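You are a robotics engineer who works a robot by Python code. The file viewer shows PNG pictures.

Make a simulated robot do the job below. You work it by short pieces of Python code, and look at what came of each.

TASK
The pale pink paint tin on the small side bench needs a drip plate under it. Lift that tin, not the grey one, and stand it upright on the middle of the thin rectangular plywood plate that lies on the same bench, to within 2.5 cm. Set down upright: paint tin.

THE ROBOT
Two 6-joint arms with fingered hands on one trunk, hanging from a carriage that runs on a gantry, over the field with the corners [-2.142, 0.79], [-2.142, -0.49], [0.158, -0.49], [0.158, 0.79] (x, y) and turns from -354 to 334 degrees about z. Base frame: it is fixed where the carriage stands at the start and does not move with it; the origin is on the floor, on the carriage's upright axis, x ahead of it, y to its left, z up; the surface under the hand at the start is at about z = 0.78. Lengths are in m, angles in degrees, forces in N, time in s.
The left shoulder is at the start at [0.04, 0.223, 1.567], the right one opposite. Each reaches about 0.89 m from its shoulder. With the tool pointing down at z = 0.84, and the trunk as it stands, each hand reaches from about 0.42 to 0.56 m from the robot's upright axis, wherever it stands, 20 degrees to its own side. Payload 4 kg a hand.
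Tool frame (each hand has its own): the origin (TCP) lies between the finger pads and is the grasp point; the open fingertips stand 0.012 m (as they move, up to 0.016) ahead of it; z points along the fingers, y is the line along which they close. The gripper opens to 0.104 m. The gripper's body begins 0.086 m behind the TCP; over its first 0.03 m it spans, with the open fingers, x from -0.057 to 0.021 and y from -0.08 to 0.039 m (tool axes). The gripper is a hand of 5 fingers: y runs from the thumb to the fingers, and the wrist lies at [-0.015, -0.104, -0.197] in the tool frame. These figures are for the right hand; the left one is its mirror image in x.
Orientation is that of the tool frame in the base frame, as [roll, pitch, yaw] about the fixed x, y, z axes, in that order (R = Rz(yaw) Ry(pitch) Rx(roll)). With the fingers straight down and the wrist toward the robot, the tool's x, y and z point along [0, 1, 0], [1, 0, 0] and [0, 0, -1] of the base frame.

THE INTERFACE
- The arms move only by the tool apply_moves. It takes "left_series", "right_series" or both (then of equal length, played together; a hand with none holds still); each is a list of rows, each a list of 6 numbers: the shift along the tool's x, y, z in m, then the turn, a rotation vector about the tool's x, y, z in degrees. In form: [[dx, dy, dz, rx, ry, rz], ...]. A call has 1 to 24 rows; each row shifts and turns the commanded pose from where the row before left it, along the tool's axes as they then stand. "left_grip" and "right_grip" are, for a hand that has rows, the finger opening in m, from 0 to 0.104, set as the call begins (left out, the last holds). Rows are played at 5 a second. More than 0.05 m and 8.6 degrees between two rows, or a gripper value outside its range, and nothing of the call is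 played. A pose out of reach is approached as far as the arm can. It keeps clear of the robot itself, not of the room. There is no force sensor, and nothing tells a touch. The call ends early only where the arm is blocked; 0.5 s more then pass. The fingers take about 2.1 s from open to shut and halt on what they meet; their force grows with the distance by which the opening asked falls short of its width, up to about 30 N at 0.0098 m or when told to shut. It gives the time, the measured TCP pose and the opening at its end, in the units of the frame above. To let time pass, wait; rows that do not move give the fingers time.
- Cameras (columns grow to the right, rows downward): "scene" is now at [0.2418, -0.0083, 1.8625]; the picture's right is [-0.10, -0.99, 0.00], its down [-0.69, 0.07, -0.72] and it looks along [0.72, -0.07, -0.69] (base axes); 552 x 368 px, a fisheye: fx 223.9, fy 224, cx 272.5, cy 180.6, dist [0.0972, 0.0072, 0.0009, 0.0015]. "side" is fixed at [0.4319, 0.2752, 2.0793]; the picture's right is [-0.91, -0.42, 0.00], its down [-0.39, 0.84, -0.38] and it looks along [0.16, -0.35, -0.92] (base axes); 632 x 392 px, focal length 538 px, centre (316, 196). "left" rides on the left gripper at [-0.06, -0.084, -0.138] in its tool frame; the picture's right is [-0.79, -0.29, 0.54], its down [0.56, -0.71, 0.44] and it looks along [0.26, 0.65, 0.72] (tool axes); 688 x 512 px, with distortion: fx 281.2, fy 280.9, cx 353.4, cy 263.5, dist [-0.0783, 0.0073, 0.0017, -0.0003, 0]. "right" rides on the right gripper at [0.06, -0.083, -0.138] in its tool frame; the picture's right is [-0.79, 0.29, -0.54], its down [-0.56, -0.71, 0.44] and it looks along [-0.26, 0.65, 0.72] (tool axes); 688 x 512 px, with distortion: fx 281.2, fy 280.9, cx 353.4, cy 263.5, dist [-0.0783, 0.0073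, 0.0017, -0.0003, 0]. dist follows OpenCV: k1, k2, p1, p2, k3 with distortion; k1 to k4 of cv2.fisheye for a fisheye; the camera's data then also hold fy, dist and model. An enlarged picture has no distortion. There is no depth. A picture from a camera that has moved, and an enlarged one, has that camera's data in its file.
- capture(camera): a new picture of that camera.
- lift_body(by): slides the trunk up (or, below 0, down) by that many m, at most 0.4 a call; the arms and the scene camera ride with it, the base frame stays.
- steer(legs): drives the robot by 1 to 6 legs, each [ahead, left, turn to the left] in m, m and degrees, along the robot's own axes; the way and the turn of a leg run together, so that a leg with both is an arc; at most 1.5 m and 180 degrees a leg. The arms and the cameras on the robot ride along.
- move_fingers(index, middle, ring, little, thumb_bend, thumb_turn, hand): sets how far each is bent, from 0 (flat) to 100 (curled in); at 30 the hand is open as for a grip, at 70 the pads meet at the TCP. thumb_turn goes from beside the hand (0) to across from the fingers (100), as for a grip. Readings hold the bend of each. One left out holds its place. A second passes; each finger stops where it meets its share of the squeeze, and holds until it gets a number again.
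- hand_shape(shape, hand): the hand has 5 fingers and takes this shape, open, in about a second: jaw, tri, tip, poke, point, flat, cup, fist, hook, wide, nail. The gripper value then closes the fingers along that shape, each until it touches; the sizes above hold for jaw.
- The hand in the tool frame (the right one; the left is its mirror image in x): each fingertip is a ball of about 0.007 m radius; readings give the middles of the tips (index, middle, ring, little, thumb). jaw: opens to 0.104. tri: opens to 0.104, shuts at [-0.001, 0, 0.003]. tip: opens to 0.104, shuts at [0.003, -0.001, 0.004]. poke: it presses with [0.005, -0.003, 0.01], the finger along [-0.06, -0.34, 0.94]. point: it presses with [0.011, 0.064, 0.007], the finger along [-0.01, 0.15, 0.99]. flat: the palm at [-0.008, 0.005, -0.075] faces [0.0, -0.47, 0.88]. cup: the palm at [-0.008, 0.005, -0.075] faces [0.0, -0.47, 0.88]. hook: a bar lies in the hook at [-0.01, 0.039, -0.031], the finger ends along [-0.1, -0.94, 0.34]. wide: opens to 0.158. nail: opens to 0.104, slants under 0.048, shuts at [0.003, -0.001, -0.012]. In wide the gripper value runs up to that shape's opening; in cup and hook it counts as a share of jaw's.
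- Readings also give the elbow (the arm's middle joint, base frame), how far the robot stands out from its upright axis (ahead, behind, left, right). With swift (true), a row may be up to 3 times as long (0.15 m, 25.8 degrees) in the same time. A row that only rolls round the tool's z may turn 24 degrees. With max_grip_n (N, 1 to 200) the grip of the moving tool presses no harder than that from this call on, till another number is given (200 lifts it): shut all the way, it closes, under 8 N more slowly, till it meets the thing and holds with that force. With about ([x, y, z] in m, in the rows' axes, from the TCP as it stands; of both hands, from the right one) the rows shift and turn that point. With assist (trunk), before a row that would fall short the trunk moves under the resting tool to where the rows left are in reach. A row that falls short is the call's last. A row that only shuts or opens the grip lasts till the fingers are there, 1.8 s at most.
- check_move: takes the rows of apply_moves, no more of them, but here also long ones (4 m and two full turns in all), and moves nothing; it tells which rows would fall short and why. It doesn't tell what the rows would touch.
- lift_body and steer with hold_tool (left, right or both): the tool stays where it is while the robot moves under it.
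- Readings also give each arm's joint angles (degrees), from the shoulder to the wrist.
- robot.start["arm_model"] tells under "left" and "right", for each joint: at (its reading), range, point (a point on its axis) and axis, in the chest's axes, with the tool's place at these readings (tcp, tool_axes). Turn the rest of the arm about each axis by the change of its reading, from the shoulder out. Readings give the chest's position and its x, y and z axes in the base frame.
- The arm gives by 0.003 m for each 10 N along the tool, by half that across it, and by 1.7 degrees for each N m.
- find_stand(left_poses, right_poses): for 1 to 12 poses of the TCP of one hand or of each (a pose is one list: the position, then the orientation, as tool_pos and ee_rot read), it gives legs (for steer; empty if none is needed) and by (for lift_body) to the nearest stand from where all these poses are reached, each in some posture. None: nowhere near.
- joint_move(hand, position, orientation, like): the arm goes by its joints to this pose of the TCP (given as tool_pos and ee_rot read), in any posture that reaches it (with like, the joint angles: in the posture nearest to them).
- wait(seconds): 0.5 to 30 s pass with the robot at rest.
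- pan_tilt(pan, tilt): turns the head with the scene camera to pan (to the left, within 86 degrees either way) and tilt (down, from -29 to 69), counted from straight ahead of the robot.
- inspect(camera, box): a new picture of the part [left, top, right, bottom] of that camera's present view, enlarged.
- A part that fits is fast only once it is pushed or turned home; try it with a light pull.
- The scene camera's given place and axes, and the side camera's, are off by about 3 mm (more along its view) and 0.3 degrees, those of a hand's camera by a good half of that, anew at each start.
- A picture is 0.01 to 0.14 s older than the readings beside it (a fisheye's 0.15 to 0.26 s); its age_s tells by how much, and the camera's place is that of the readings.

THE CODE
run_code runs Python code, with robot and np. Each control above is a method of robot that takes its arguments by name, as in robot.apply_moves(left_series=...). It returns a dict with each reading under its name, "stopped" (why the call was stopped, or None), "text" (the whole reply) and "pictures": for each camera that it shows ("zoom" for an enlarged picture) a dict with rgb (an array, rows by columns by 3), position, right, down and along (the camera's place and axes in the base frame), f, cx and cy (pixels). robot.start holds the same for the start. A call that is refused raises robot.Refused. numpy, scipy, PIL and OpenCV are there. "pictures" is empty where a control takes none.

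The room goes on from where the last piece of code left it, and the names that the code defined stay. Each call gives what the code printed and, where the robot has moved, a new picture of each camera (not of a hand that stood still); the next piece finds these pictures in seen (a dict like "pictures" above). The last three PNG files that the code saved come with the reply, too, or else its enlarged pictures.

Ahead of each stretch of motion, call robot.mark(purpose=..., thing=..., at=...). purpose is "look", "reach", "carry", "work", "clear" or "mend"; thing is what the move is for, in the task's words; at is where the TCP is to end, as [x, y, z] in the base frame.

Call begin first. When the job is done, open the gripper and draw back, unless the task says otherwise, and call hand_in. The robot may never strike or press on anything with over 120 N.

Request:
begin()

```text
The code runs in /workdir/runs/start0.
clock: 0.0
left_tool_pos: [0.6066, 0.142, 0.9808]
left_ee_rot: [179.9, 0.0, 90.0]
left_gripper_width: 0.1037
left_shape: jaw
left_bend: [30.0, 30.0, 30.0, 30.0, 30.0, 98.0]
left_fingertips: [[-0.0114, 0.0573, 0.0035], [0.0106, 0.0587, 0.0036], [0.0307, 0.0589, -0.0003], [0.0554, 0.0547, -0.0186], [0.0001, -0.0592, 0.002]]
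left_joint angles: [23.6, -13.1, 0.0, 51.6, -20.2, -39.7, 12.7]
left_elbow: [0.2029, 0.1459, 1.2731]
right_tool_pos: [0.5002, -0.3264, 1.0683]
right_ee_rot: [-179.9, 0.0, 90.0]
right_gripper_width: 0.1034
right_shape: jaw
right_bend: [30.0, 30.0, 30.0, 30.0, 30.0, 98.0]
right_fingertips: [[0.0111, 0.057, 0.0033], [-0.0096, 0.0585, 0.0041], [-0.031, 0.0591, 0.0004], [-0.0553, 0.0551, -0.0181], [0.0003, -0.059, 0.0014]]
right_joint angles: [2.7, 9.9, 0.0, 99.5, 9.0, -65.0, 1.8]
right_elbow: [0.0853, -0.2817, 1.2298]
trunk travel left (down, up): [-0.74, 0.06]
robot x, y, heading: [-0.0006, -0.0013, 0.2]
stands out: [0.682, 0.094, 0.29, 0.389]
chest position: [0.0002, -0.0009, 1.5669]
chest axes: [[1.0, 0.0, 0.0], [0.0, 1.0, 0.0], [0.0, 0.0, 1.0]]
head pan, tilt: [-5.8, 43.8]
at 0 s; pictures: scene, right, left, side
```

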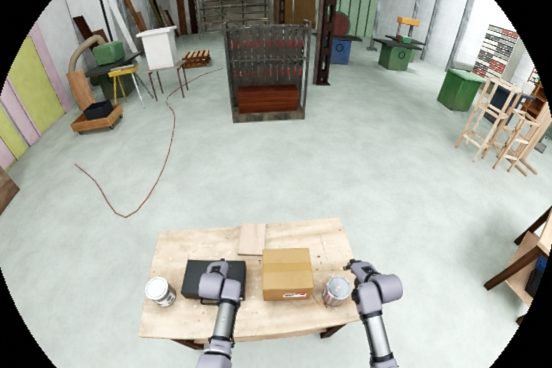

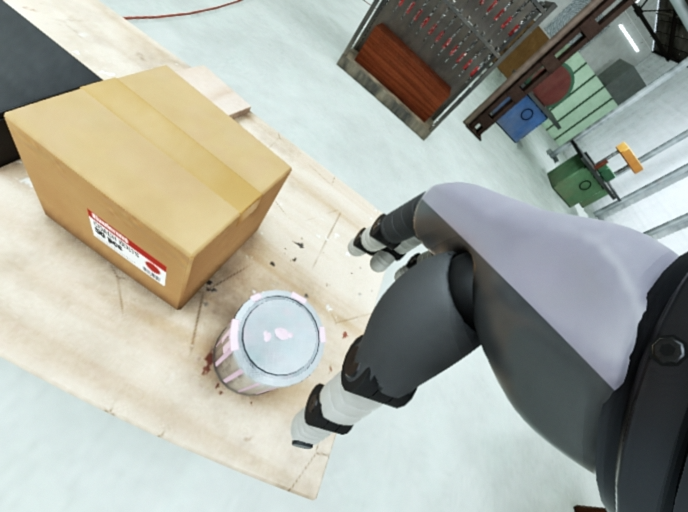

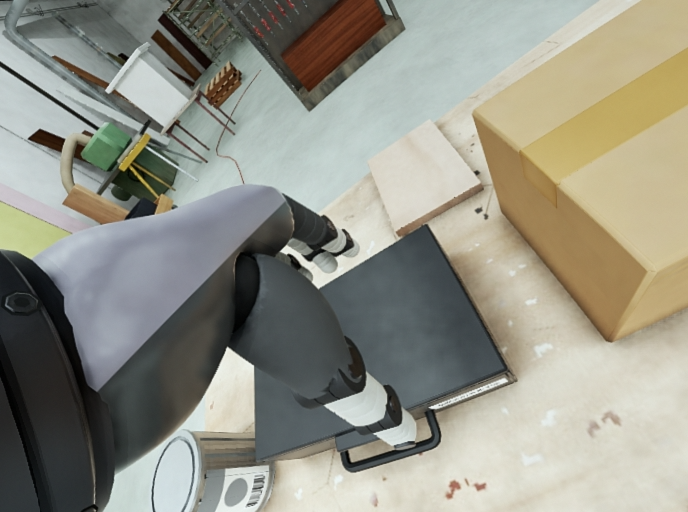

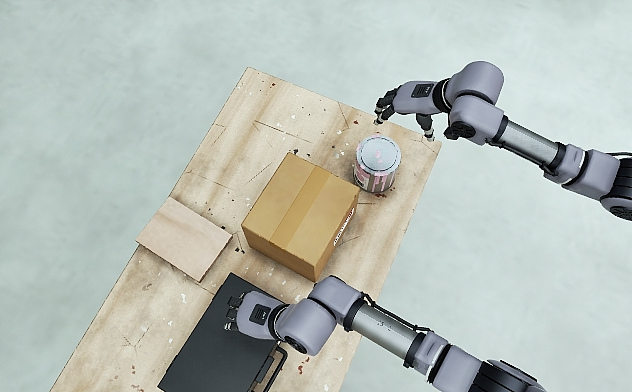

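```python
import numpy as np
from PIL import Image
S=robot.start
print(S.keys())
for k,v in S['pictures'].items():
    print(k,{a:(b if a!='rgb' else b.shape) for a,b in v.items()})
print(S['arm_model'])
Z={}
def zoom(name,cam,box):
    r=robot.inspect(camera=cam,box=box)
    p=r['pictures']['zoom']; Z[name]=p
    print(name,{a:(b if a!='rgb' else b.shape) for a,b in p.items()})
    Image.fromarray(p['rgb']).save(name+'.png')
    return p
zoom('side_tin','side',[335,120,425,210])
zoom('side_plate','side',[120,180,250,300])
zoom('right_tin','right',[190,270,350,410])
```

```text
dict_keys(['stopped', 'text', 'clock', 'left_tool_pos', 'left_ee_rot', 'left_gripper_width', 'left_shape', 'left_bend', 'left_fingertips', 'left_joint angles', 'left_elbow', 'right_tool_pos', 'right_ee_rot', 'right_gripper_width', 'right_shape', 'right_bend', 'right_fingertips', 'right_joint angles', 'right_elbow', 'trunk travel left (down, up)', 'robot x, y, heading', 'stands out', 'chest position', 'chest axes', 'head pan, tilt', 'pictures', 'arm_model'])
scene {'position': array([ 0.2418, -0.0083,  1.8625]), 'right': array([-0.1013, -0.9949,  0.    ]), 'down': array([-0.689 ,  0.0702, -0.7213]), 'along': array([ 0.7176, -0.0731, -0.6926]), 'f': 223.9, 'cx': 272.5, 'cy': 180.6, 'fy': 224.0, 'dist': array([0.0972, 0.0072, 0.0009, 0.0015]), 'model': 'fisheye', 'age_s': 0.229, 'rgb': (368, 552, 3)}
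right {'position': array([ 0.4184, -0.2653,  1.2081]), 'right': array([ 0.2889, -0.7881,  0.5435]), 'down': array([-0.7058, -0.5589, -0.4354]), 'along': array([ 0.6468, -0.2578, -0.7177]), 'f': 281.2, 'cx': 353.4, 'cy': 263.5, 'fy': 280.9, 'dist': array([-0.0783,  0.0073,  0.0017, -0.0003,  0.    ]), 'model': 'radial', 'age_s': 0.038, 'rgb': (512, 688, 3)}
left {'position': array([0.5216, 0.0822, 1.1205]), 'right': array([-0.2898, -0.789 , -0.5419]), 'down': array([-0.705 ,  0.5589, -0.4366]), 'along': array([ 0.6472,  0.2555, -0.7182]), 'f': 281.2, 'cx': 353.4, 'cy': 263.5, 'fy': 280.9, 'dist': array([-0.0783,  0.0073,  0.0017, -0.0003,  0.    ]), 'model': 'radial', 'age_s': 0.022, 'rgb': (512, 688, 3)}
side {'position': array([0.4319, 0.2752, 2.0793]), 'right': array([-0.908 , -0.4189,  0.    ]), 'down': array([-0.3871,  0.8391, -0.3822]), 'along': array([ 0.1601, -0.3471, -0.9241]), 'f': 538.5, 'cx': 316.0, 'cy': 196.0, 'age_s': 0.113, 'rgb': (392, 632, 3)}
{'left': {'at': [23.63, -13.08, 0.0, 51.59, -20.19, -39.66, 12.75], 'range': [[-66.0, 170.0], [-23.0, 147.0], [0.0, 0.0], [2.0, 144.0], [-164.0, 164.0], [-115.0, 115.0], [-172.0, 172.0]], 'point': [[0.04, 0.1524, 0.0], [0.04, 0.223, 0.0], [0.0803, 0.1996, -0.0921], [0.2021, 0.1451, -0.2949], [0.2891, 0.1258, -0.3474], [0.5018, 0.1573, -0.3895], [0.5349, 0.1573, -0.4334]], 'axis': [[0.0, -1.0, 0.0], [0.9161, 0.0, 0.4009], [0.0, 0.0, 0.0], [-0.0908, -0.974, 0.2074], [-0.9605, 0.1406, 0.2402], [-0.176, -0.9754, -0.1327], [-0.6018, -0.0001, 0.7987]], 'slides': [False, False, False, False, False, False, False], 'tcp': [0.6063, 0.1423, -0.5868], 'tool_axes': [[-0.0002, 1.0, -0.0001], [1.0, 0.0002, -0.0001], [-0.0001, -0.0001, -1.0]]}, 'right': {'at': [2.69, 9.92, 0.0, 99.45, 9.02, -65.02, 1.78], 'range': [[-66.0, 170.0],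 [-23.0, 147.0], [0.0, 0.0], [2.0, 144.0], [-164.0, 164.0], [-115.0, 115.0], [-172.0, 172.0]], 'point': [[0.04, -0.1523, 0.0], [0.04, -0.223, 0.0], [0.0448, -0.2408, -0.1016], [0.0862, -0.2823, -0.3372], [0.1892, -0.2846, -0.3458], [0.3961, -0.3412, -0.3009], [0.4292, -0.3412, -0.3448]], 'axis': [[0.0, -1.0, 0.0], [-0.9989, 0.0, -0.047], [0.0, 0.0, 0.0], [-0.0081, -0.985, 0.1721], [0.9777, 0.0283, 0.2079], [0.0249, -0.9995, 0.019], [0.6017, -0.0002, -0.7987]], 'slides': [False, False, False, False, False, False, False], 'tcp': [0.5005, -0.3263, -0.4982], 'tool_axes': [[-0.0001, 1.0, -0.0003], [1.0, 0.0001, -0.0001], [-0.0001, -0.0003, -1.0]]}}
side_tin {'position': array([0.4319, 0.2752, 2.0793]), 'right': array([-0.908 , -0.4189,  0.    ]), 'down': array([-0.3871,  0.8391, -0.3822]), 'along': array([ 0.1601, -0.3471, -0.9241]), 'f': 2345.5, 'cx': 37.2, 'cy': 331.0, 'age_s': 0.113, 'rgb': (392, 632, 3)}
side_plate {'position': array([0.4319, 0.2752, 2.0793]), 'right': array([-0.908 , -0.4189,  0.    ]), 'down': array([-0.3871,  0.8391, -0.3822]), 'along': array([ 0.1601, -0.3471, -0.9241]), 'f': 1759.1, 'cx': 743.9, 'cy': 52.3, 'age_s': 0.113, 'rgb': (392, 632, 3)}
right_tin {'position': array([ 0.4184, -0.2653,  1.2081]), 'right': array([ 0.2889, -0.7881,  0.5435]), 'down': array([-0.7058, -0.5589, -0.4354]), 'along': array([ 0.6468, -0.2578, -0.7177]), 'f': 973.9, 'cx': 646.8, 'cy': -22.5, 'age_s': 0.038, 'rgb': (510, 688, 3)}
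at 0 s; pictures: side_tin.png, side_plate.png, right_tin.png
```

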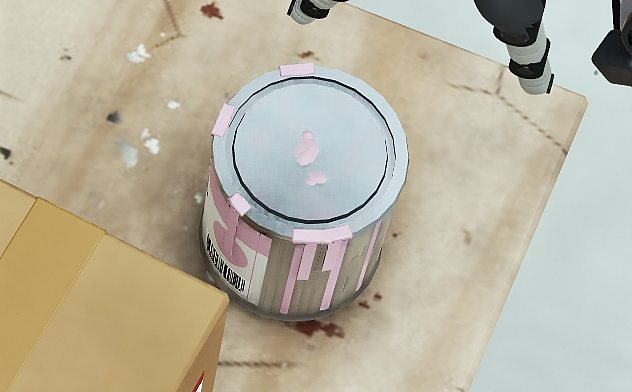

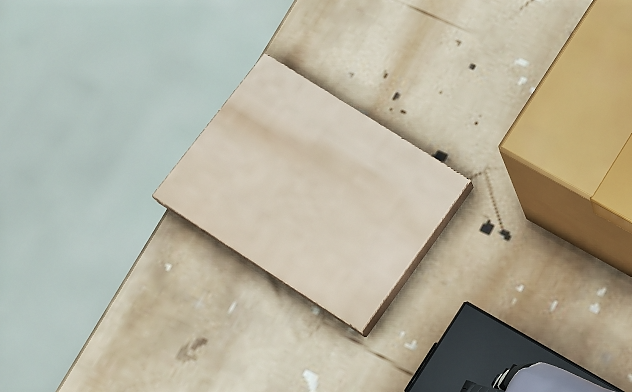

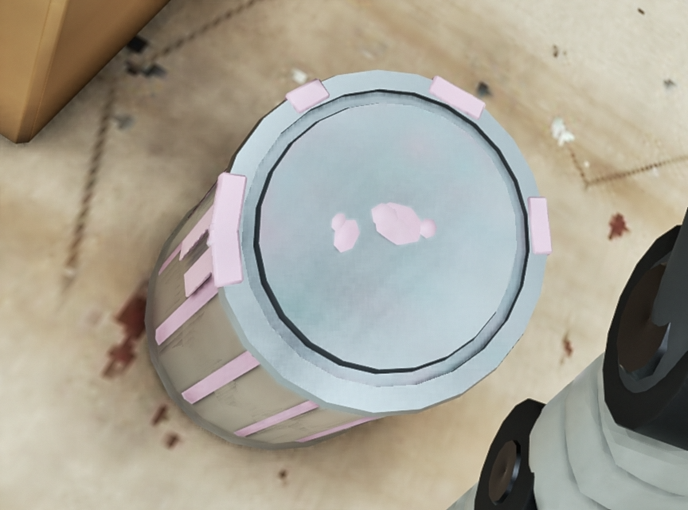

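```python
zoom('left_plate','left',[350,100,510,250])
zoom('scene_all','scene',[215,205,365,320])
zoom('scene_grey','scene',[130,260,200,320])
```

```text
left_plate {'position': array([0.5216, 0.0822, 1.1205]), 'right': array([-0.2898, -0.789 , -0.5419]), 'down': array([-0.705 ,  0.5589, -0.4366]), 'along': array([ 0.6472,  0.2555, -0.7182]), 'f': 894.6, 'cx': 85.4, 'cy': 552.7, 'age_s': 0.022, 'rgb': (510, 688, 3)}
scene_all {'position': array([ 0.2418, -0.0083,  1.8625]), 'right': array([-0.1013, -0.9949,  0.    ]), 'down': array([-0.689 ,  0.0702, -0.7213]), 'along': array([ 0.7176, -0.0731, -0.6926]), 'f': 723.0, 'cx': 207.8, 'cy': -22.9, 'age_s': 0.229, 'rgb': (552, 552, 3)}
scene_grey {'position': array([ 0.2418, -0.0083,  1.8625]), 'right': array([-0.1013, -0.9949,  0.    ]), 'down': array([-0.689 ,  0.0702, -0.7213]), 'along': array([ 0.7176, -0.0731, -0.6926]), 'f': 1251.0, 'cx': 980.0, 'cy': -437.7, 'age_s': 0.229, 'rgb': (552, 552, 3)}
at 0 s; pictures: left_plate.png, scene_all.png, scene_grey.png
```

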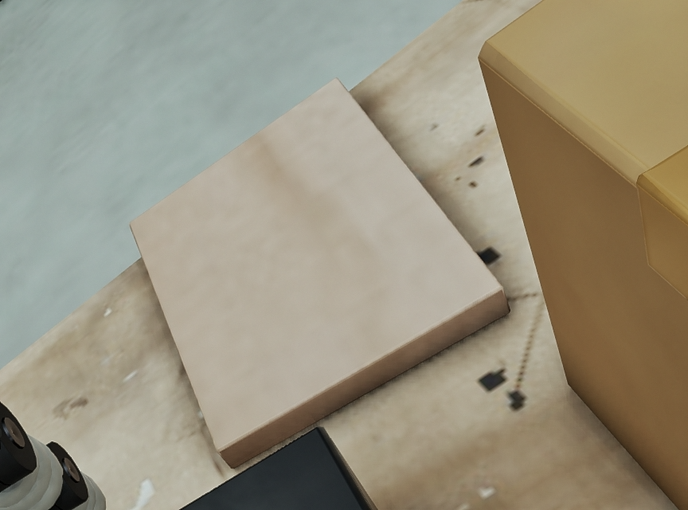

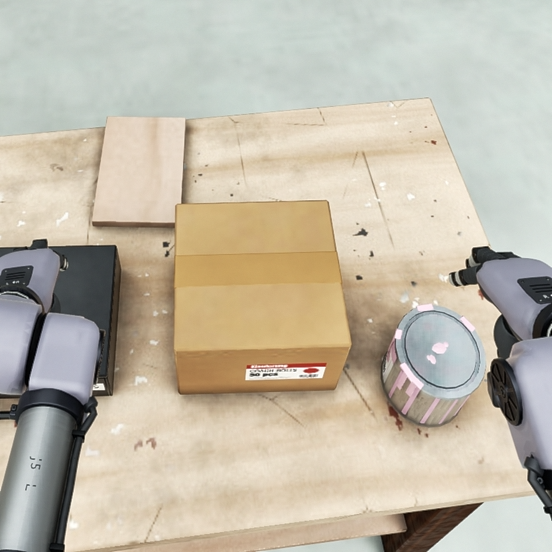

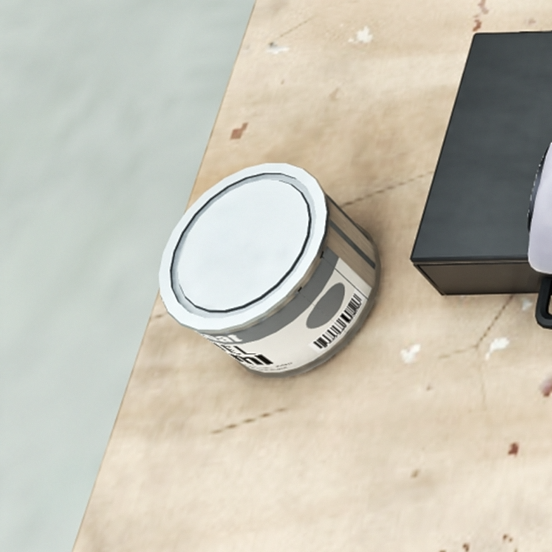

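```python
def ray(p,u,v):
    d=p['along']+p['right']*(u-p['cx'])/p['f']+p['down']*(v-p['cy'])/p['f']
    return np.array(p['position']),d/np.linalg.norm(d)
def tri(*obs):
    A=np.zeros((3,3));b=np.zeros(3);rs=[]
    for n,u,v in obs:
        o,d=ray(Z[n] if isinstance(n,str) else n,u,v);M=np.eye(3)-np.outer(d,d);A+=M;b+=M@o;rs.append((o,M))
    x=np.linalg.solve(A,b)
    return x.round(4),[round(float(np.linalg.norm(M@(x-o))),4) for o,M in rs]
def onz(n,u,v,z):
    o,d=ray(Z[n] if isinstance(n,str) else n,u,v);return (o+d*(z-o[2])/d[2]).round(4)
def proj(n,X):
    p=Z[n] if isinstance(n,str) else n
    d=np.array(X)-p['position'];w=d@p['along']
    return np.array([p['cx']+p['f']*(d@p['right'])/w,p['cy']+p['f']*(d@p['down'])/w])
print('plate far right',tri(('side_plate',266,54),('left_plate',337,79),('scene_all',185,118)))
print('plate far left',tri(('side_plate',153,197),('left_plate',130,226),('scene_all',108,117)))
print('plate near left',tri(('side_plate',362,332),('left_plate',219,451),('scene_all',92,221)))
print('plate near right',tri(('side_plate',471,181),('left_plate',503,290)))
print('speck',tri(('side_plate',486,228),('left_plate',491,380),('scene_all',166,245)))
print('tin blob',tri(('side_tin',307,151),('right_tin',397,223),('scene_all',440,348)))
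print('tin blob2',tri(('side_tin',316,178),('right_tin',345,235),('scene_all',432,360)))
print('box far left top',tri(('side_plate',499,148),('left_plate',481,52),('scene_all',176,205)))
print('box near right top',tri(('side_tin',228,296),('scene_all',351,346)))
for uv in [(176,205),(329,201),(351,346),(174,351)]: print(onz('scene_all',*uv,0.92))
for uv in [(430,98),(0,135),(532,495),(70,549)]: print(onz('scene_all',*uv,0.78))
```

```text
plate far right (array([ 0.9918, -0.0464,  0.8004]), [0.0022, 0.0026, 0.003])
plate far left (array([1.0112, 0.0904, 0.7971]), [0.002, 0.0019, 0.003])
plate near left (array([0.8152, 0.1155, 0.7973]), [0.0015, 0.0017, 0.0028])
plate near right (array([ 0.7997, -0.0238,  0.7944]), [0.0011, 0.0011])
speck (array([0.7737, 0.0022, 0.7788]), [0.0022, 0.0018, 0.0032])
tin blob (array([ 0.5429, -0.329 ,  0.9027]), [0.0013, 0.0016, 0.0021])
tin blob2 (array([ 0.5318, -0.3161,  0.9004]), [0.0018, 0.0014, 0.0023])
box far left top (array([ 0.7488, -0.0171,  0.943 ]), [0.0023, 0.0017, 0.0026])
box near right top (array([ 0.5457, -0.2145,  0.9342]), [0.0014, 0.0014])
[ 0.759  -0.0157  0.92  ]
[ 0.7432 -0.2328  0.92  ]
[ 0.5492 -0.2165  0.92  ]
[5.655e-01 3.000e-04 9.200e-01]
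[ 1.0022 -0.497   0.78  ]
[1.001  0.2822 0.78  ]
[ 0.4017 -0.4281  0.78  ]
[0.4063 0.1391 0.78  ]
at 0 s; pictures: none, as the robot has not moved
```

```python
from scipy.optimize import least_squares
def fitc(n,pts,z):
    P=np.array([onz(n,u,v,z)[:2] for u,v in pts])
    r=least_squares(lambda x:np.linalg.norm(P-x[:2],axis=1)-x[2],[*P.mean(0),0.05])
    return r.x.round(4),np.abs(r.fun).max().round(4)
rp=[(385,69),(332,77),(262,119),(232,160),(222,295),(252,358),(316,402),(378,413),(450,400),(520,344),(545,278),(516,148)]
sp=[(330,67),(370,86),(398,115),(409,160),(396,200),(364,229),(275,236),(222,190),(211,150),(250,81)]
for z in (0.895,0.9,0.905):
    print(z,fitc('right_tin',rp,z),fitc('side_tin',sp,z))
print('bottom',fitc('right_tin',[(146,320),(157,378),(190,420),(238,443),(290,448),(152,275)],0.78))
print('bottom',fitc('side_tin',[(200,230),(208,272),(240,305),(285,321),(330,315),(368,285),(381,255)],0.78))
print('plate')
for n,pts in (('side_plate',[(266,54),(153,197),(362,332),(471,181)]),('left_plate',[(337,79),(130,226),(219,451),(503,290)]),('scene_all',[(185,118),(108,117),(92,221)])):
    P=np.array([onz(n,*uv,0.798) for uv in pts]);print(n,P,P.mean(0))
print(tri(('side_plate',366,336),('left_plate',233,468),('scene_all',93,226)))
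# black case corner
print(tri(('side_plate',467,302),('left_plate',321,427),('scene_all',115,245)))
```

```text
0.895 (array([ 0.544 , -0.3296,  0.0565]), np.float64(0.0009)) (array([ 0.5432, -0.3333,  0.0558]), np.float64(0.0006))
0.9 (array([ 0.542 , -0.3285,  0.0556]), np.float64(0.0008)) (array([ 0.5427, -0.3307,  0.0556]), np.float64(0.0007))
0.905 (array([ 0.54  , -0.3275,  0.0547]), np.float64(0.0008)) (array([ 0.5422, -0.3282,  0.0554]), np.float64(0.0007))
bottom (array([ 0.5417, -0.3286,  0.0546]), np.float64(0.0004))
bottom (array([ 0.5426, -0.3336,  0.0555]), np.float64(0.0005))
plate
side_plate [[ 0.9952 -0.047   0.798 ]
 [ 1.0129  0.091   0.798 ]
 [ 0.8166  0.1155  0.798 ]
 [ 0.7988 -0.0219  0.798 ]] [0.905875 0.0344   0.798   ]
left_plate [[ 0.9952 -0.0501  0.798 ]
 [ 1.0117  0.0888  0.798 ]
 [ 0.8159  0.1141  0.798 ]
 [ 0.7967 -0.0237  0.798 ]] [0.904875 0.032275 0.798   ]
scene_all [[ 0.9912 -0.0441  0.798 ]
 [ 1.0071  0.0912  0.798 ]
 [ 0.8121  0.1167  0.798 ]] [0.9368 0.0546 0.798 ]
(array([0.8155, 0.1154, 0.781 ]), [0.0019, 0.0015, 0.0032])
(array([0.7396, 0.0738, 0.8603]), [0.0014, 0.0016, 0.0025])
at 0 s; pictures: none, as the robot has not moved
```

```python
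from scipy.spatial.transform import Rotation as Rot
tin=np.array([0.542,-0.329]); plate=np.array([0.905,0.033])
r=robot.check_move(right_series=[[0.003,0.042,0.195,0,0,0]])
print(r['text'])
pick=[0.542,-0.324,0.873,180,0,90]; up=[0.542,-0.324,1.07,180,0,90]
for yaw in (90,110,130):
    place=[0.905,0.038,0.89,180,0,yaw]; over=[0.905,0.038,1.0,180,0,yaw]
    for nm,ps in (('all',[pick,up,over,place]),('place',[over,place])):
        try:
            r=robot.find_stand(right_poses=ps); print(yaw,nm,r['text'])
        except Exception as e: print(e)
```

```text
every row is in reach
right fingertips at the last pose, as now bent (base frame): [[0.6, -0.312, 0.871], [0.601, -0.333, 0.87], [0.601, -0.354, 0.874], [0.597, -0.378, 0.892], [0.483, -0.323, 0.872]]
90 all legs: None
by: None
90 place legs: [[0.1583, 0.15, 0.0], [0.0, 0.0, 30.0]]
by: -0.3
110 all legs: None
by: None
110 place legs: [[0.1583, 0.075, 0.0], [0.0, 0.0, 30.0]]
by: -0.4
130 all legs: None
by: None
130 place legs: [[0.1583, 0.075, 0.0], [0.0, 0.0, 30.0]]
by: -0.4
at 0 s; pictures: scene, side
```

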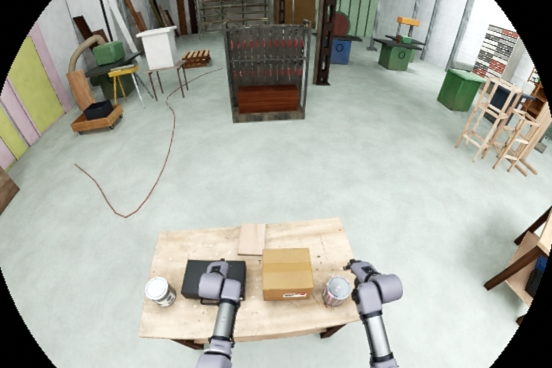

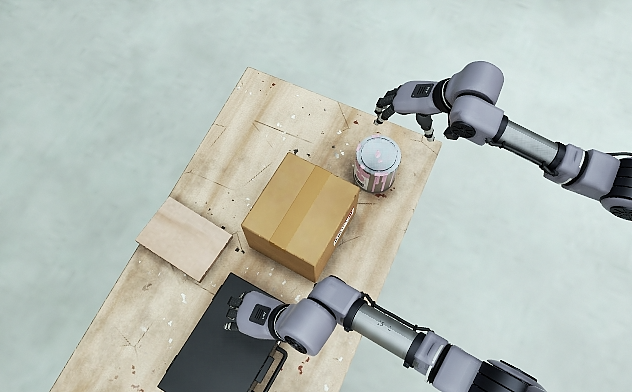

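```python
AM=S['arm_model']
def fk(side,q,full=False):
    m=AM[side];R=np.eye(3);t=np.zeros(3);pts=[]
    for i in range(7):
        a=np.array(m['axis'][i]);p=np.array(m['point'][i])
        pts.append(R@p+t)
        if np.linalg.norm(a)<1e-6: continue
        Ri=Rot.from_rotvec(a/np.linalg.norm(a)*np.radians(q[i]-m['at'][i])).as_matrix()
        t=R@(p-Ri@p)+t;R=R@Ri
    T=R@np.array(m['tcp'])+t;A=R@np.array(m['tool_axes']).T
    return (T,A,pts) if full else (T,A)
def Rz(a): return Rot.from_euler('z',a,degrees=True).as_matrix()
def Rtool(yaw): return Rot.from_euler('xyz',[180,0,yaw],degrees=True).as_matrix()
idx=[0,1,3,4,5,6]
def ik(side,stand,pos,R,q0=None):
    x,y,hd,z=stand
    C=Rz(hd);p=C.T@(np.array(pos)-[x,y,z]);Rr=C.T@R
    m=AM[side];q=np.array(m['at'] if q0 is None else q0,float)
    lo=np.array(m['range'])[idx,0];hi=np.array(m['range'])[idx,1]
    def f(v):
        qq=q.copy();qq[idx]=v;T,A=fk(side,qq)
        return np.r_[T-p,0.3*Rot.from_matrix(A@Rr.T).as_rotvec()]
    r=least_squares(f,np.clip(q[idx],lo+1e-3,hi-1e-3),bounds=(lo,hi),x_scale=30)
    q[idx]=r.x
    return q.round(1),round(float(np.linalg.norm(r.fun)),4)
print('pick',ik('right',(0,0,0,1.567),[0.542,-0.324,0.873],Rtool(90)))
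for hd in (30,45,60,75):
  for y0 in (0.0,0.1,0.2):
    for h in (0,0.1,0.2):
      for yaw in (90,115):
        q,e=ik('right',(0.158,y0,hd,1.567-h),[0.905,0.038,0.888],Rtool(yaw),[30,10,0,50,0,-40,0])
        if e<0.002: print(hd,y0,h,yaw,q,e)
```

```text
pick (array([ 22.3,   5.1,   0. ,  36.7,  13.1, -22.5, -10.8]), 0.0)
30 0.0 0.1 90 [ 48.2   2.6   0.    5.5 -37.7 -25.1  59.1] 0.0
30 0.0 0.1 115 [ 44.2   5.5   0.   20.9   5.1 -28.3  -1.2] 0.0
30 0.0 0.2 90 [ 34.7   2.    0.   53.8 -18.6 -56.8  35.1] 0.0
30 0.0 0.2 115 [ 33.8   6.6   0.   58.8   4.3 -55.7   1.9] 0.0
30 0.1 0.1 90 [ 30.9  10.2   0.   39.5 -12.  -38.1  34.6] 0.0
30 0.1 0.1 115 [ 31.5  14.6   0.   42.5  18.7 -38.5  -9.4] 0.0
30 0.1 0.2 90 [ 26.2  12.3   0.   66.6  -6.1 -60.1  29.3] 0.0
30 0.1 0.2 115 [ 25.8  17.8   0.   68.9  17.  -58.6  -1.6] 0.0
30 0.2 0.1 90 [ 23.9  19.5   0.   47.8   2.8 -39.   25.6] 0.0
30 0.2 0.1 115 [ 25.9  24.4   0.   46.9  33.6 -40.2 -18.1] 0.0
30 0.2 0.2 90 [ 18.9  24.4   0.   72.6   7.2 -59.2  26.9] 0.0
30 0.2 0.2 115 [ 19.1  30.2   0.   72.2  31.2 -56.6  -4.6] 0.0
45 0.0 0.1 90 [ 21.9  16.4   0.   50.2 -12.5 -45.3  49.3] 0.0
45 0.0 0.1 115 [ 19.8  21.    0.   55.   13.  -40.4  11.8] 0.0
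45 0.0 0.2 90 [ 18.3  20.3   0.   74.1  -5.7 -65.3  44.4] 0.0
45 0.0 0.2 115 [ 15.4  26.4   0.   77.7  15.3 -58.7  17.1] 0.0
45 0.1 0.1 90 [ 10.4  26.1   0.   60.7  -0.2 -44.8  46.4] 0.0
45 0.1 0.1 115 [  8.9  31.4   0.   62.8  26.5 -38.8   8.9] 0.0
45 0.1 0.2 90 [  5.3  33.9   0.   82.9   7.3 -62.5  47.8] 0.0
45 0.1 0.2 115 [  2.   41.    0.   84.1  28.8 -52.2  20.5] 0.0
45 0.2 0.1 90 [  0.1  36.3   0.   63.8  11.9 -39.1  45.6] 0.0
45 0.2 0.1 115 [ -0.5  41.6   0.   63.3  43.3 -33.    2.6] 0.0
45 0.2 0.2 90 [-10.2  49.6   0.   85.8  19.7 -51.9  55.5] 0.0
45 0.2 0.2 115 [-14.   56.6   0.   84.4  43.1 -37.9  24. ] 0.0
60 0.0 0 90 [ 19.3  24.9   0.   19.5 -19.9 -19.4  73.6] 0.0
60 0.0 0 115 [ 16.5  28.7   0.   28.4  28.7 -15.9   8.8] 0.0
60 0.0 0.1 90 [ -0.   33.    0.   66.4  -0.2 -48.9  65.3] 0.0
60 0.0 0.1 115 [ -4.2  38.    0.   68.6  19.5 -36.1  34.8] 0.0
60 0.0 0.2 90 [ -8.1  44.8   0.   88.2  10.1 -64.1  69.7] 0.0
60 0.0 0.2 115 [-15.7  53.1   0.   89.3  24.8 -45.7  49.4] 0.0
60 0.1 0 90 [  4.5  31.    0.   32.8  -4.2 -19.1  66.3] 0.0
60 0.1 0 115 [  3.9  36.    0.   36.8  50.2 -15.7  -3.6] 0.0
60 0.1 0.1 90 [-15.8  42.9   0.   71.3   7.5 -41.   72.4] 0.0
60 0.1 0.1 115 [-19.6  47.6   0.   71.   28.1 -25.3  39.5] 0.0
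60 0.1 0.2 90 [-37.   66.6   0.   92.5  17.1 -46.2  94.6] 0.0
60 0.1 0.2 115 [-50.9  76.6   0.   86.    7.2 -17.4  97.1] 0.0
60 0.2 0 90 [ -2.3  36.    0.   30.1  12.5 -10.9  55.2] 0.0
60 0.2 0.1 90 [-30.4  50.8   0.   69.   10.8 -27.6  81.8] 0.0
60 0.2 0.1 115 [-32.4  54.4   0.   67.3  40.6 -11.8  36.7] 0.0
75 0.0 0 90 [ -6.3  34.4   0.   37.8  -5.8 -23.8  86.5] 0.0
75 0.0 0 115 [ -8.6  37.1   0.   39.3  24.9 -10.   39.1] 0.0
75 0.0 0.1 90 [-29.4  48.9   0.   74.    7.2 -42.3  95.5] 0.0
75 0.0 0.1 115 [-34.7  51.8   0.   70.9   9.6 -20.5  77.8] 0.0
75 0.1 0 90 [-17.8  37.5   0.   36.7  -6.7 -13.7  95. ] 0.0
75 0.1 0 115 [-19.   41.8   0.   41.3  60.5  -5.   11.2] 0.0
75 0.1 0.1 90 [-47.   54.4   0.   72.2   1.4 -28.5 113.8] 0.0
75 0.2 0 90 [-6.7 37.1  0.   2.  -1.  12.4 83. ] 0.0006
75 0.2 0.1 90 [-56.6  54.5   0.   59.2 -26.  -11.3 146.1] 0.0
75 0.2 0.1 115 [-58.6  63.6   0.   67.3 121.1   8.5 -13.7] 0.0
at 0 s; pictures: none, as the robot has not moved
```

```python
print('grey',onz('scene_grey',243,243,0.9), 'bench left edge',onz('scene_grey',255,0,0.78),onz('scene_grey',75,550,0.78))
def pose(r,side='right'):
    return np.array(r[side+'_tool_pos']),Rot.from_euler('xyz',r[side+'_ee_rot'],degrees=True).as_matrix()
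def rows_from(p0,R0,pts):
    rows=[];p,R=np.array(p0,float),R0
    for p1,R1 in pts:
        rows.append([*(R.T@(np.array(p1)-p)),*np.degrees(Rot.from_matrix(R.T@R1).as_rotvec())]);p,R=np.array(p1,float),R1
    return [[float(a) for a in x] for x in rows]
def brief(r):
    for k in ('stopped','clock','right_tool_pos','right_ee_rot','right_gripper_width','right_bend','right_fingertips','right_joint angles','left_tool_pos','robot x, y, heading','chest position'): print(k,r.get(k))
robot.mark(purpose='reach',thing='pale pink paint tin',at=[0.542,-0.321,0.872])
r=robot.hand_shape(shape='wide',hand='right'); brief(r)
p0,R0=pose(r)
goal=np.array([0.542,-0.321,0.935])
pts=[]
for sxy,sz in zip((0.2,0.55,0.85,1,1),(0.12,0.36,0.64,0.87,1)):
    pts.append((np.r_[p0[:2]+(goal[:2]-p0[:2])*sxy,p0[2]+(goal[2]-p0[2])*sz],Rtool(90)))
r=robot.apply_moves(right_series=rows_from(p0,R0,pts)); brief(r)
zoom('a','side',[330,90,460,210])
zoom('b','scene',[305,250,385,325])
```

```text
grey [0.5987 0.4807 0.9   ] bench left edge [0.8549 0.5966 0.78  ] [0.4536 0.5939 0.78  ]
stopped None
clock 0.9
right_tool_pos [0.5002, -0.3263, 1.0683]
right_ee_rot [-179.9, 0.0, 90.0]
right_gripper_width 0.1537
right_bend [12.0, 16.0, 12.0, 2.0, 0.0, 96.0]
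right_fingertips [[0.0137, 0.0852, -0.0168], [-0.0101, 0.0822, -0.0131], [-0.0343, 0.084, -0.0185], [-0.0583, 0.073, -0.0335], [-0.0004, -0.084, -0.0143]]
right_joint angles [2.7, 9.9, 0.0, 99.5, 9.0, -65.0, 1.8]
left_tool_pos [0.6066, 0.142, 0.9808]
robot x, y, heading [-0.0006, -0.0013, 0.2]
chest position [0.0002, -0.0009, 1.5669]
stopped None
clock 2.4
right_tool_pos [0.5423, -0.3202, 0.9355]
right_ee_rot [-179.8, 0.0, 90.0]
right_gripper_width 0.1547
right_bend [11.0, 14.0, 10.0, 0.0, 0.0, 96.0]
right_fingertips [[0.0137, 0.0852, -0.0168], [-0.0101, 0.0858, -0.0156], [-0.0337, 0.0861, -0.019], [-0.0597, 0.0775, -0.0394], [-0.0004, -0.084, -0.0143]]
right_joint angles [13.7, 5.6, 0.0, 61.7, 8.2, -38.7, -4.3]
left_tool_pos [0.6064, 0.1419, 0.9806]
robot x, y, heading [-0.0006, -0.0013, 0.2]
chest position [0.0002, -0.0009, 1.5669]
a {'position': array([0.4319, 0.2752, 2.0793]), 'right': array([-0.908 , -0.4189,  0.    ]), 'down': array([-0.3871,  0.8391, -0.3822]), 'along': array([ 0.1601, -0.3471, -0.9241]), 'f': 1759.1, 'cx': 57.9, 'cy': 346.3, 'age_s': 0.074, 'rgb': (392, 632, 3)}
b {'position': array([ 0.2418, -0.0083,  1.8625]), 'right': array([-0.1013, -0.9949,  0.    ]), 'down': array([-0.689 ,  0.0702, -0.7213]), 'along': array([ 0.7176, -0.0731, -0.6926]), 'f': 1233.6, 'cx': -184.6, 'cy': -392.9, 'age_s': 0.226, 'rgb': (552, 552, 3)}
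at 3 s; pictures: scene, right, side, a.png, b.png
```

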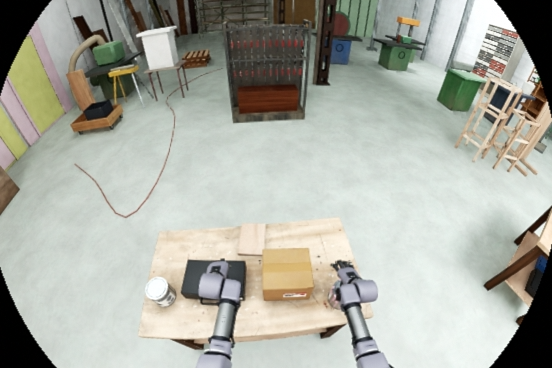

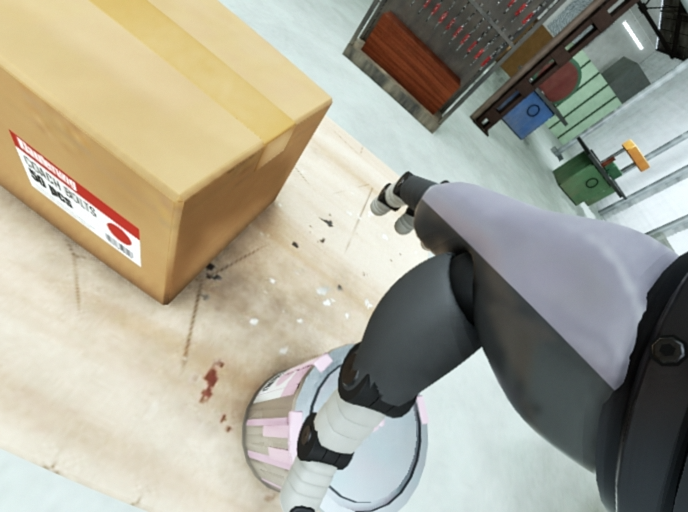

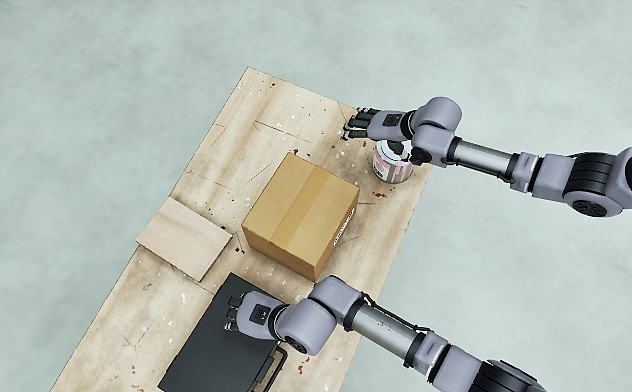

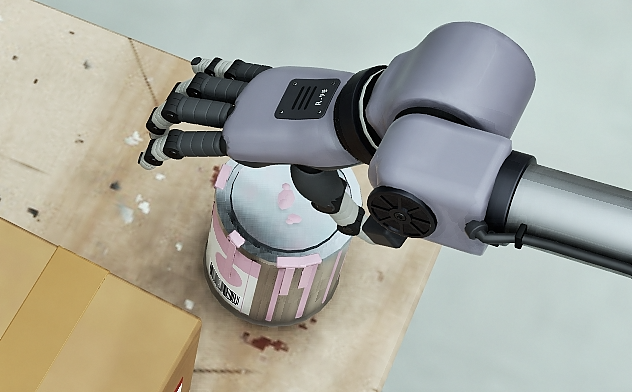

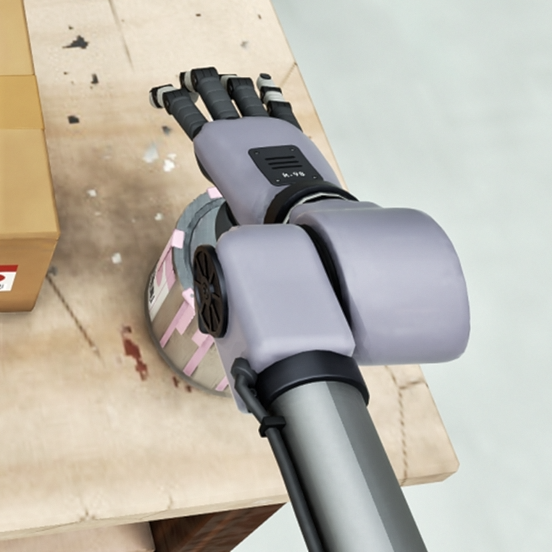

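```python
zoom('side_tin2','side',[350,115,440,205])
zoom('right_tin2','right',[230,330,440,512])
zoom('side_plate2','side',[120,180,250,300])
```

```text
side_tin2 {'position': array([0.4319, 0.2752, 2.0793]), 'right': array([-0.908 , -0.4189,  0.    ]), 'down': array([-0.3871,  0.8391, -0.3822]), 'along': array([ 0.1601, -0.3471, -0.9241]), 'f': 2345.5, 'cx': -28.1, 'cy': 352.8, 'age_s': 0.11, 'rgb': (392, 632, 3)}
right_tin2 {'position': array([ 0.4585, -0.2588,  1.0745]), 'right': array([ 0.2889, -0.7888,  0.5427]), 'down': array([-0.7055, -0.5585, -0.4362]), 'along': array([ 0.6471, -0.2569, -0.7178]), 'f': 709.7, 'cx': 394.9, 'cy': -168.7, 'age_s': 0.035, 'rgb': (510, 688, 3)}
side_plate2 {'position': array([0.4319, 0.2752, 2.0793]), 'right': array([-0.908 , -0.4189,  0.    ]), 'down': array([-0.3871,  0.8391, -0.3822]), 'along': array([ 0.1601, -0.3471, -0.9241]), 'f': 1759.1, 'cx': 743.9, 'cy': 52.3, 'age_s': 0.11, 'rgb': (392, 632, 3)}
at 3 s; pictures: side_tin2.png, right_tin2.png, side_plate2.png
```

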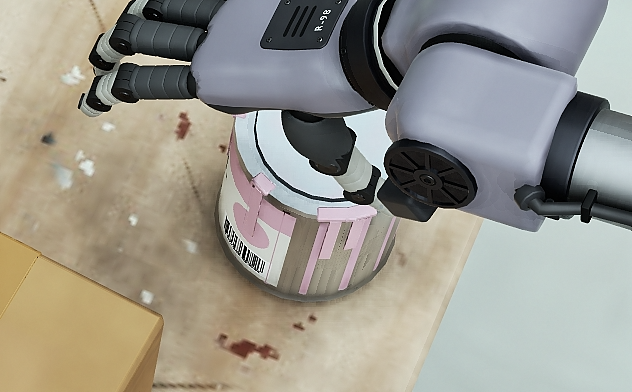

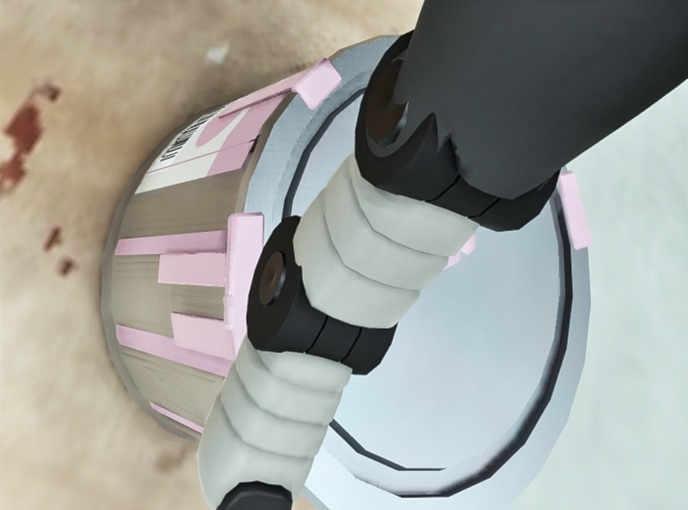

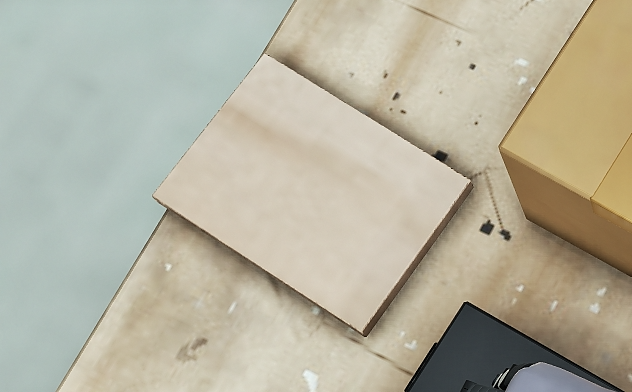

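```python
rp=[(390,36),(345,49),(270,130),(246,190),(590,280),(582,370),(555,445),(520,497)]
for z in (0.898,0.902,0.906): print(z,fitc('right_tin2',rp,z))
print('bottom r',fitc('right_tin2',[(101,290),(107,237),(125,195),(108,360),(127,402),(160,436)],0.78))
print('bottom s',fitc('side_tin2',[(215,215),(224,253),(255,286),(300,302),(345,297),(383,268),(396,235)],0.78))
print('tab old',tri(('side_tin',238,204),('right_tin',307,95)),'new',tri(('side_tin2',263,183),('right_tin2',317,83)))
print('blob',onz('a',287,197,0.902),onz('side_tin',307,151,0.902))
```

```text
0.898 (array([ 0.5049, -0.3769,  0.056 ]), np.float64(0.0003))
0.902 (array([ 0.5038, -0.3742,  0.0548]), np.float64(0.0003))
0.906 (array([ 0.5027, -0.3715,  0.0535]), np.float64(0.0003))
bottom r (array([ 0.5036, -0.3788,  0.0577]), np.float64(0.0004))
bottom s (array([ 0.5079, -0.379 ,  0.0557]), np.float64(0.0003))
tab old (array([ 0.5657, -0.2819,  0.903 ]), [0.0009, 0.0009]) new (array([ 0.5314, -0.3331,  0.8903]), [0.0015, 0.0015])
blob [ 0.5305 -0.3492  0.902 ] [ 0.5442 -0.3296  0.902 ]
at 3 s; pictures: none, as the robot has not moved
```

```python
import time
time.sleep(1.5)
zoom('side_tin3','side',[350,115,440,205])
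zoom('right_tin3','right',[230,330,440,512])
zoom('scene3','scene',[305,260,385,335])
for a,b in (('side_tin2','side_tin3'),('right_tin2','right_tin3')):
    d=np.abs(Z[a]['rgb'].astype(float)-Z[b]['rgb']).mean(2);print(a,d.mean(),(d>30).sum())
print('bench corner',onz('scene3',0,0,0.78),onz('b',458,470,0.78),onz('side_tin',587,97,0.78))
```

```text
side_tin3 {'position': array([0.4319, 0.2752, 2.0793]), 'right': array([-0.908 , -0.4189,  0.    ]), 'down': array([-0.3871,  0.8391, -0.3822]), 'along': array([ 0.1601, -0.3471, -0.9241]), 'f': 2345.5, 'cx': -28.1, 'cy': 352.8, 'age_s': 0.11, 'rgb': (392, 632, 3)}
right_tin3 {'position': array([ 0.4585, -0.2588,  1.0745]), 'right': array([ 0.2889, -0.7888,  0.5427]), 'down': array([-0.7055, -0.5585, -0.4362]), 'along': array([ 0.6471, -0.2569, -0.7178]), 'f': 709.7, 'cx': 394.9, 'cy': -168.7, 'age_s': 0.035, 'rgb': (510, 688, 3)}
scene3 {'position': array([ 0.2418, -0.0083,  1.8625]), 'right': array([-0.1013, -0.9949,  0.    ]), 'down': array([-0.689 ,  0.0702, -0.7213]), 'along': array([ 0.7176, -0.0731, -0.6926]), 'f': 1185.8, 'cx': -173.5, 'cy': -435.4, 'age_s': 0.226, 'rgb': (552, 552, 3)}
side_tin2 0.7946105657452854 0
right_tin2 13.936045561635504 0
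bench corner [ 0.7503 -0.2264  0.78  ] [ 0.4072 -0.4986  0.78  ] [ 0.4112 -0.5006  0.78  ]
at 3 s; pictures: side_tin3.png, right_tin3.png, scene3.png
```

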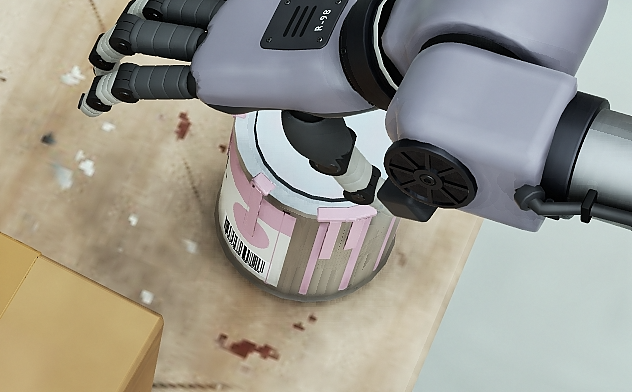

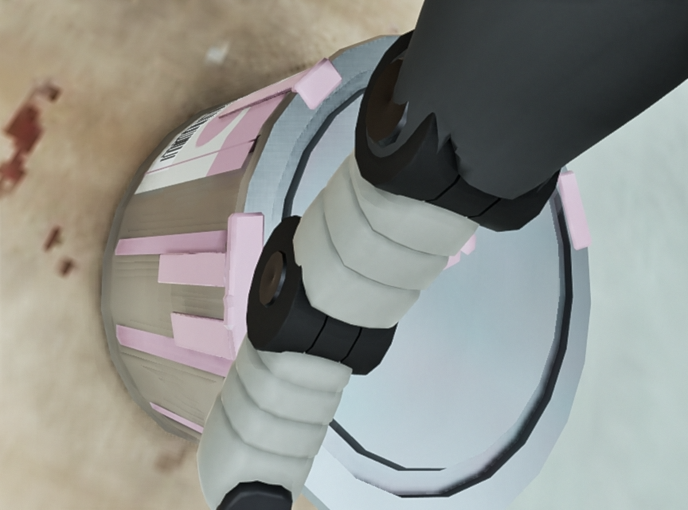

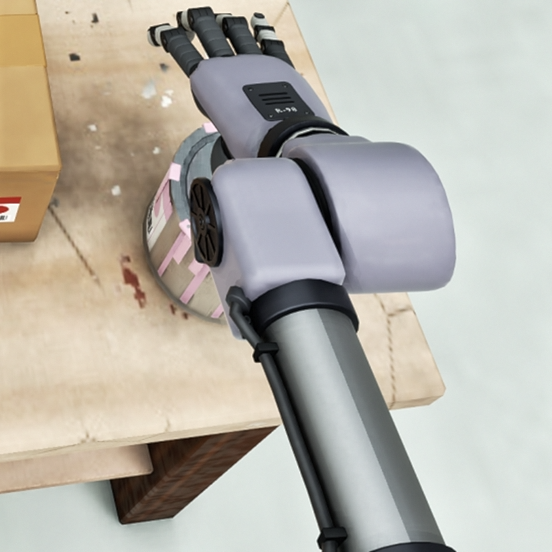

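```python
r=robot.wait(seconds=0.5); brief(r)
zoom('side_tin4','side',[350,115,440,205])
zoom('right_tin4','right',[230,330,440,512])
zoom('scene4','scene',[305,260,385,335])
```

```text
stopped None
clock 3.1
right_tool_pos [0.5424, -0.32, 0.9358]
right_ee_rot [-179.9, 0.0, 90.0]
right_gripper_width 0.1547
right_bend [11.0, 14.0, 10.0, 0.0, 0.0, 96.0]
right_fingertips [[0.0137, 0.0852, -0.0168], [-0.0101, 0.0858, -0.0156], [-0.0337, 0.0861, -0.019], [-0.0597, 0.0775, -0.0394], [-0.0004, -0.084, -0.0143]]
right_joint angles [13.7, 5.5, 0.0, 61.9, 8.1, -38.7, -4.2]
left_tool_pos [0.6066, 0.142, 0.9808]
robot x, y, heading [-0.0006, -0.0013, 0.2]
chest position [0.0002, -0.0009, 1.5668]
side_tin4 {'position': array([0.4319, 0.2752, 2.0793]), 'right': array([-0.908 , -0.4189,  0.    ]), 'down': array([-0.3871,  0.8391, -0.3822]), 'along': array([ 0.1601, -0.3471, -0.9241]), 'f': 2345.5, 'cx': -28.1, 'cy': 352.8, 'age_s': 0.086, 'rgb': (392, 632, 3)}
right_tin4 {'position': array([ 0.4584, -0.2587,  1.0746]), 'right': array([ 0.2887, -0.7888,  0.5427]), 'down': array([-0.7056, -0.5584, -0.4362]), 'along': array([ 0.6471, -0.2571, -0.7178]), 'f': 709.7, 'cx': 394.9, 'cy': -168.7, 'age_s': 0.044, 'rgb': (510, 688, 3)}
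scene4 {'position': array([ 0.2418, -0.0083,  1.8625]), 'right': array([-0.1013, -0.9949,  0.    ]), 'down': array([-0.689 ,  0.0702, -0.7213]), 'along': array([ 0.7176, -0.0731, -0.6926]), 'f': 1185.8, 'cx': -173.5, 'cy': -435.4, 'age_s': 0.235, 'rgb': (552, 552, 3)}
at 3 s; pictures: scene, side, side_tin4.png, right_tin4.png, scene4.png
```

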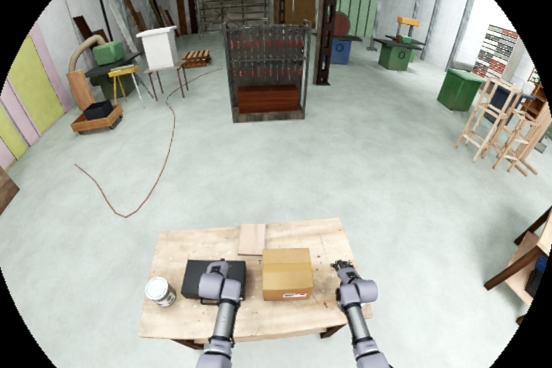

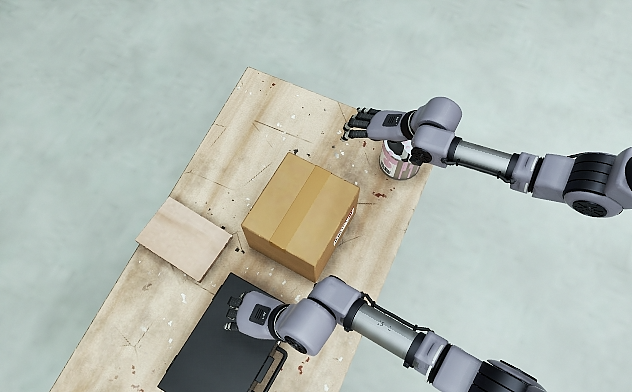

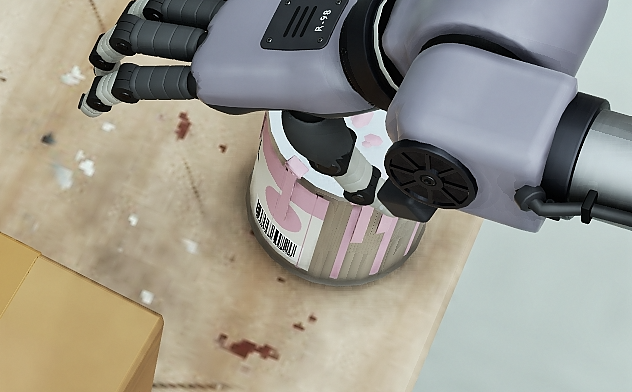

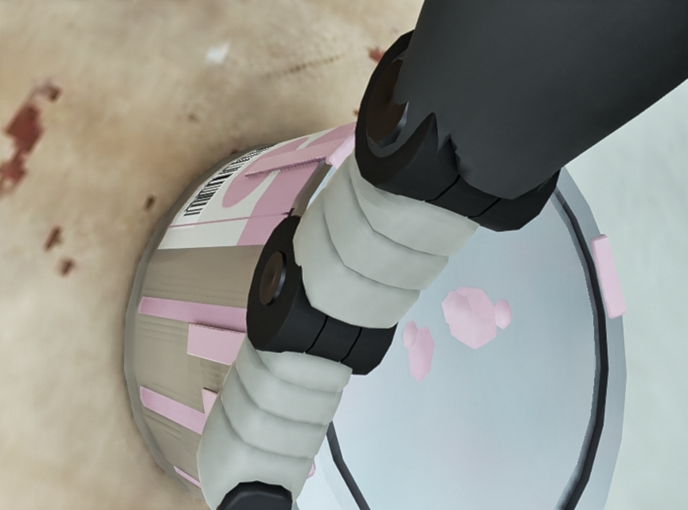

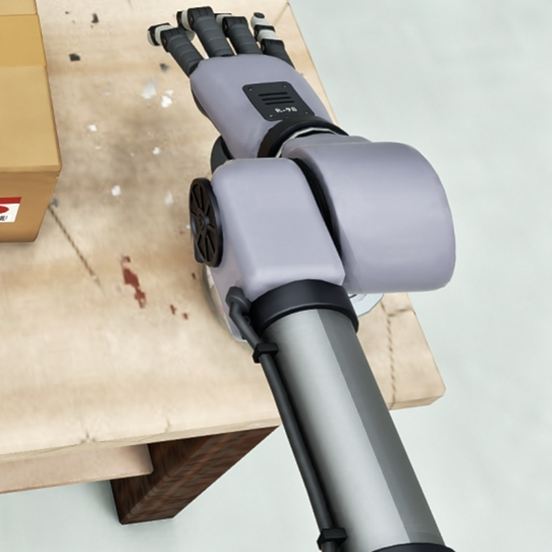

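```python
print('bottom s',fitc('side_tin4',[(247,195),(255,234),(285,269),(330,286),(375,280),(412,254),(425,222)],0.78))
print('bottom r',fitc('right_tin4',[(124,345),(128,294),(142,250),(130,412),(150,462),(178,490)],0.78))
print('top r',fitc('right_tin4',[(565,168),(587,198),(626,375),(621,440),(607,500),(296,505),(312,178)],0.902))
print('blob',onz('right_tin4',470,317,0.902),onz('right_tin',397,223,0.902),tri(('right_tin4',420,350),('side_tin4',371,141)),onz('right_tin',345,235,0.902))
print('scene',onz('scene4',383,294,0.902),onz('scene4',360,314,0.902),onz('scene4',207,290,0.78))
for c in ((0.49,-0.396),(0.505,-0.377)):
    print(c,[np.linalg.norm(onz('scene4',*uv,0.902)[:2]-c).round(4) for uv in ((383,294),(360,314))])
```

```text
bottom s (array([ 0.4946, -0.3964,  0.0551]), np.float64(0.0004))
bottom r (array([ 0.4945, -0.3961,  0.0604]), np.float64(0.0005))
top r (array([ 0.4923, -0.3893,  0.0554]), np.float64(0.0009))
blob [ 0.4935 -0.3888  0.902 ] [ 0.5434 -0.3275  0.902 ] (array([ 0.4864, -0.3934,  0.8763]), [0.0005, 0.0005]) [ 0.5317 -0.3146  0.902 ]
scene [ 0.45   -0.4283  0.902 ] [ 0.4397 -0.4067  0.902 ] [ 0.4935 -0.3419  0.78  ]
(0.49, -0.396) [np.float64(0.0514), np.float64(0.0514)]
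(0.505, -0.377) [np.float64(0.0752), np.float64(0.0717)]
at 3 s; pictures: none, as the robot has not moved
```

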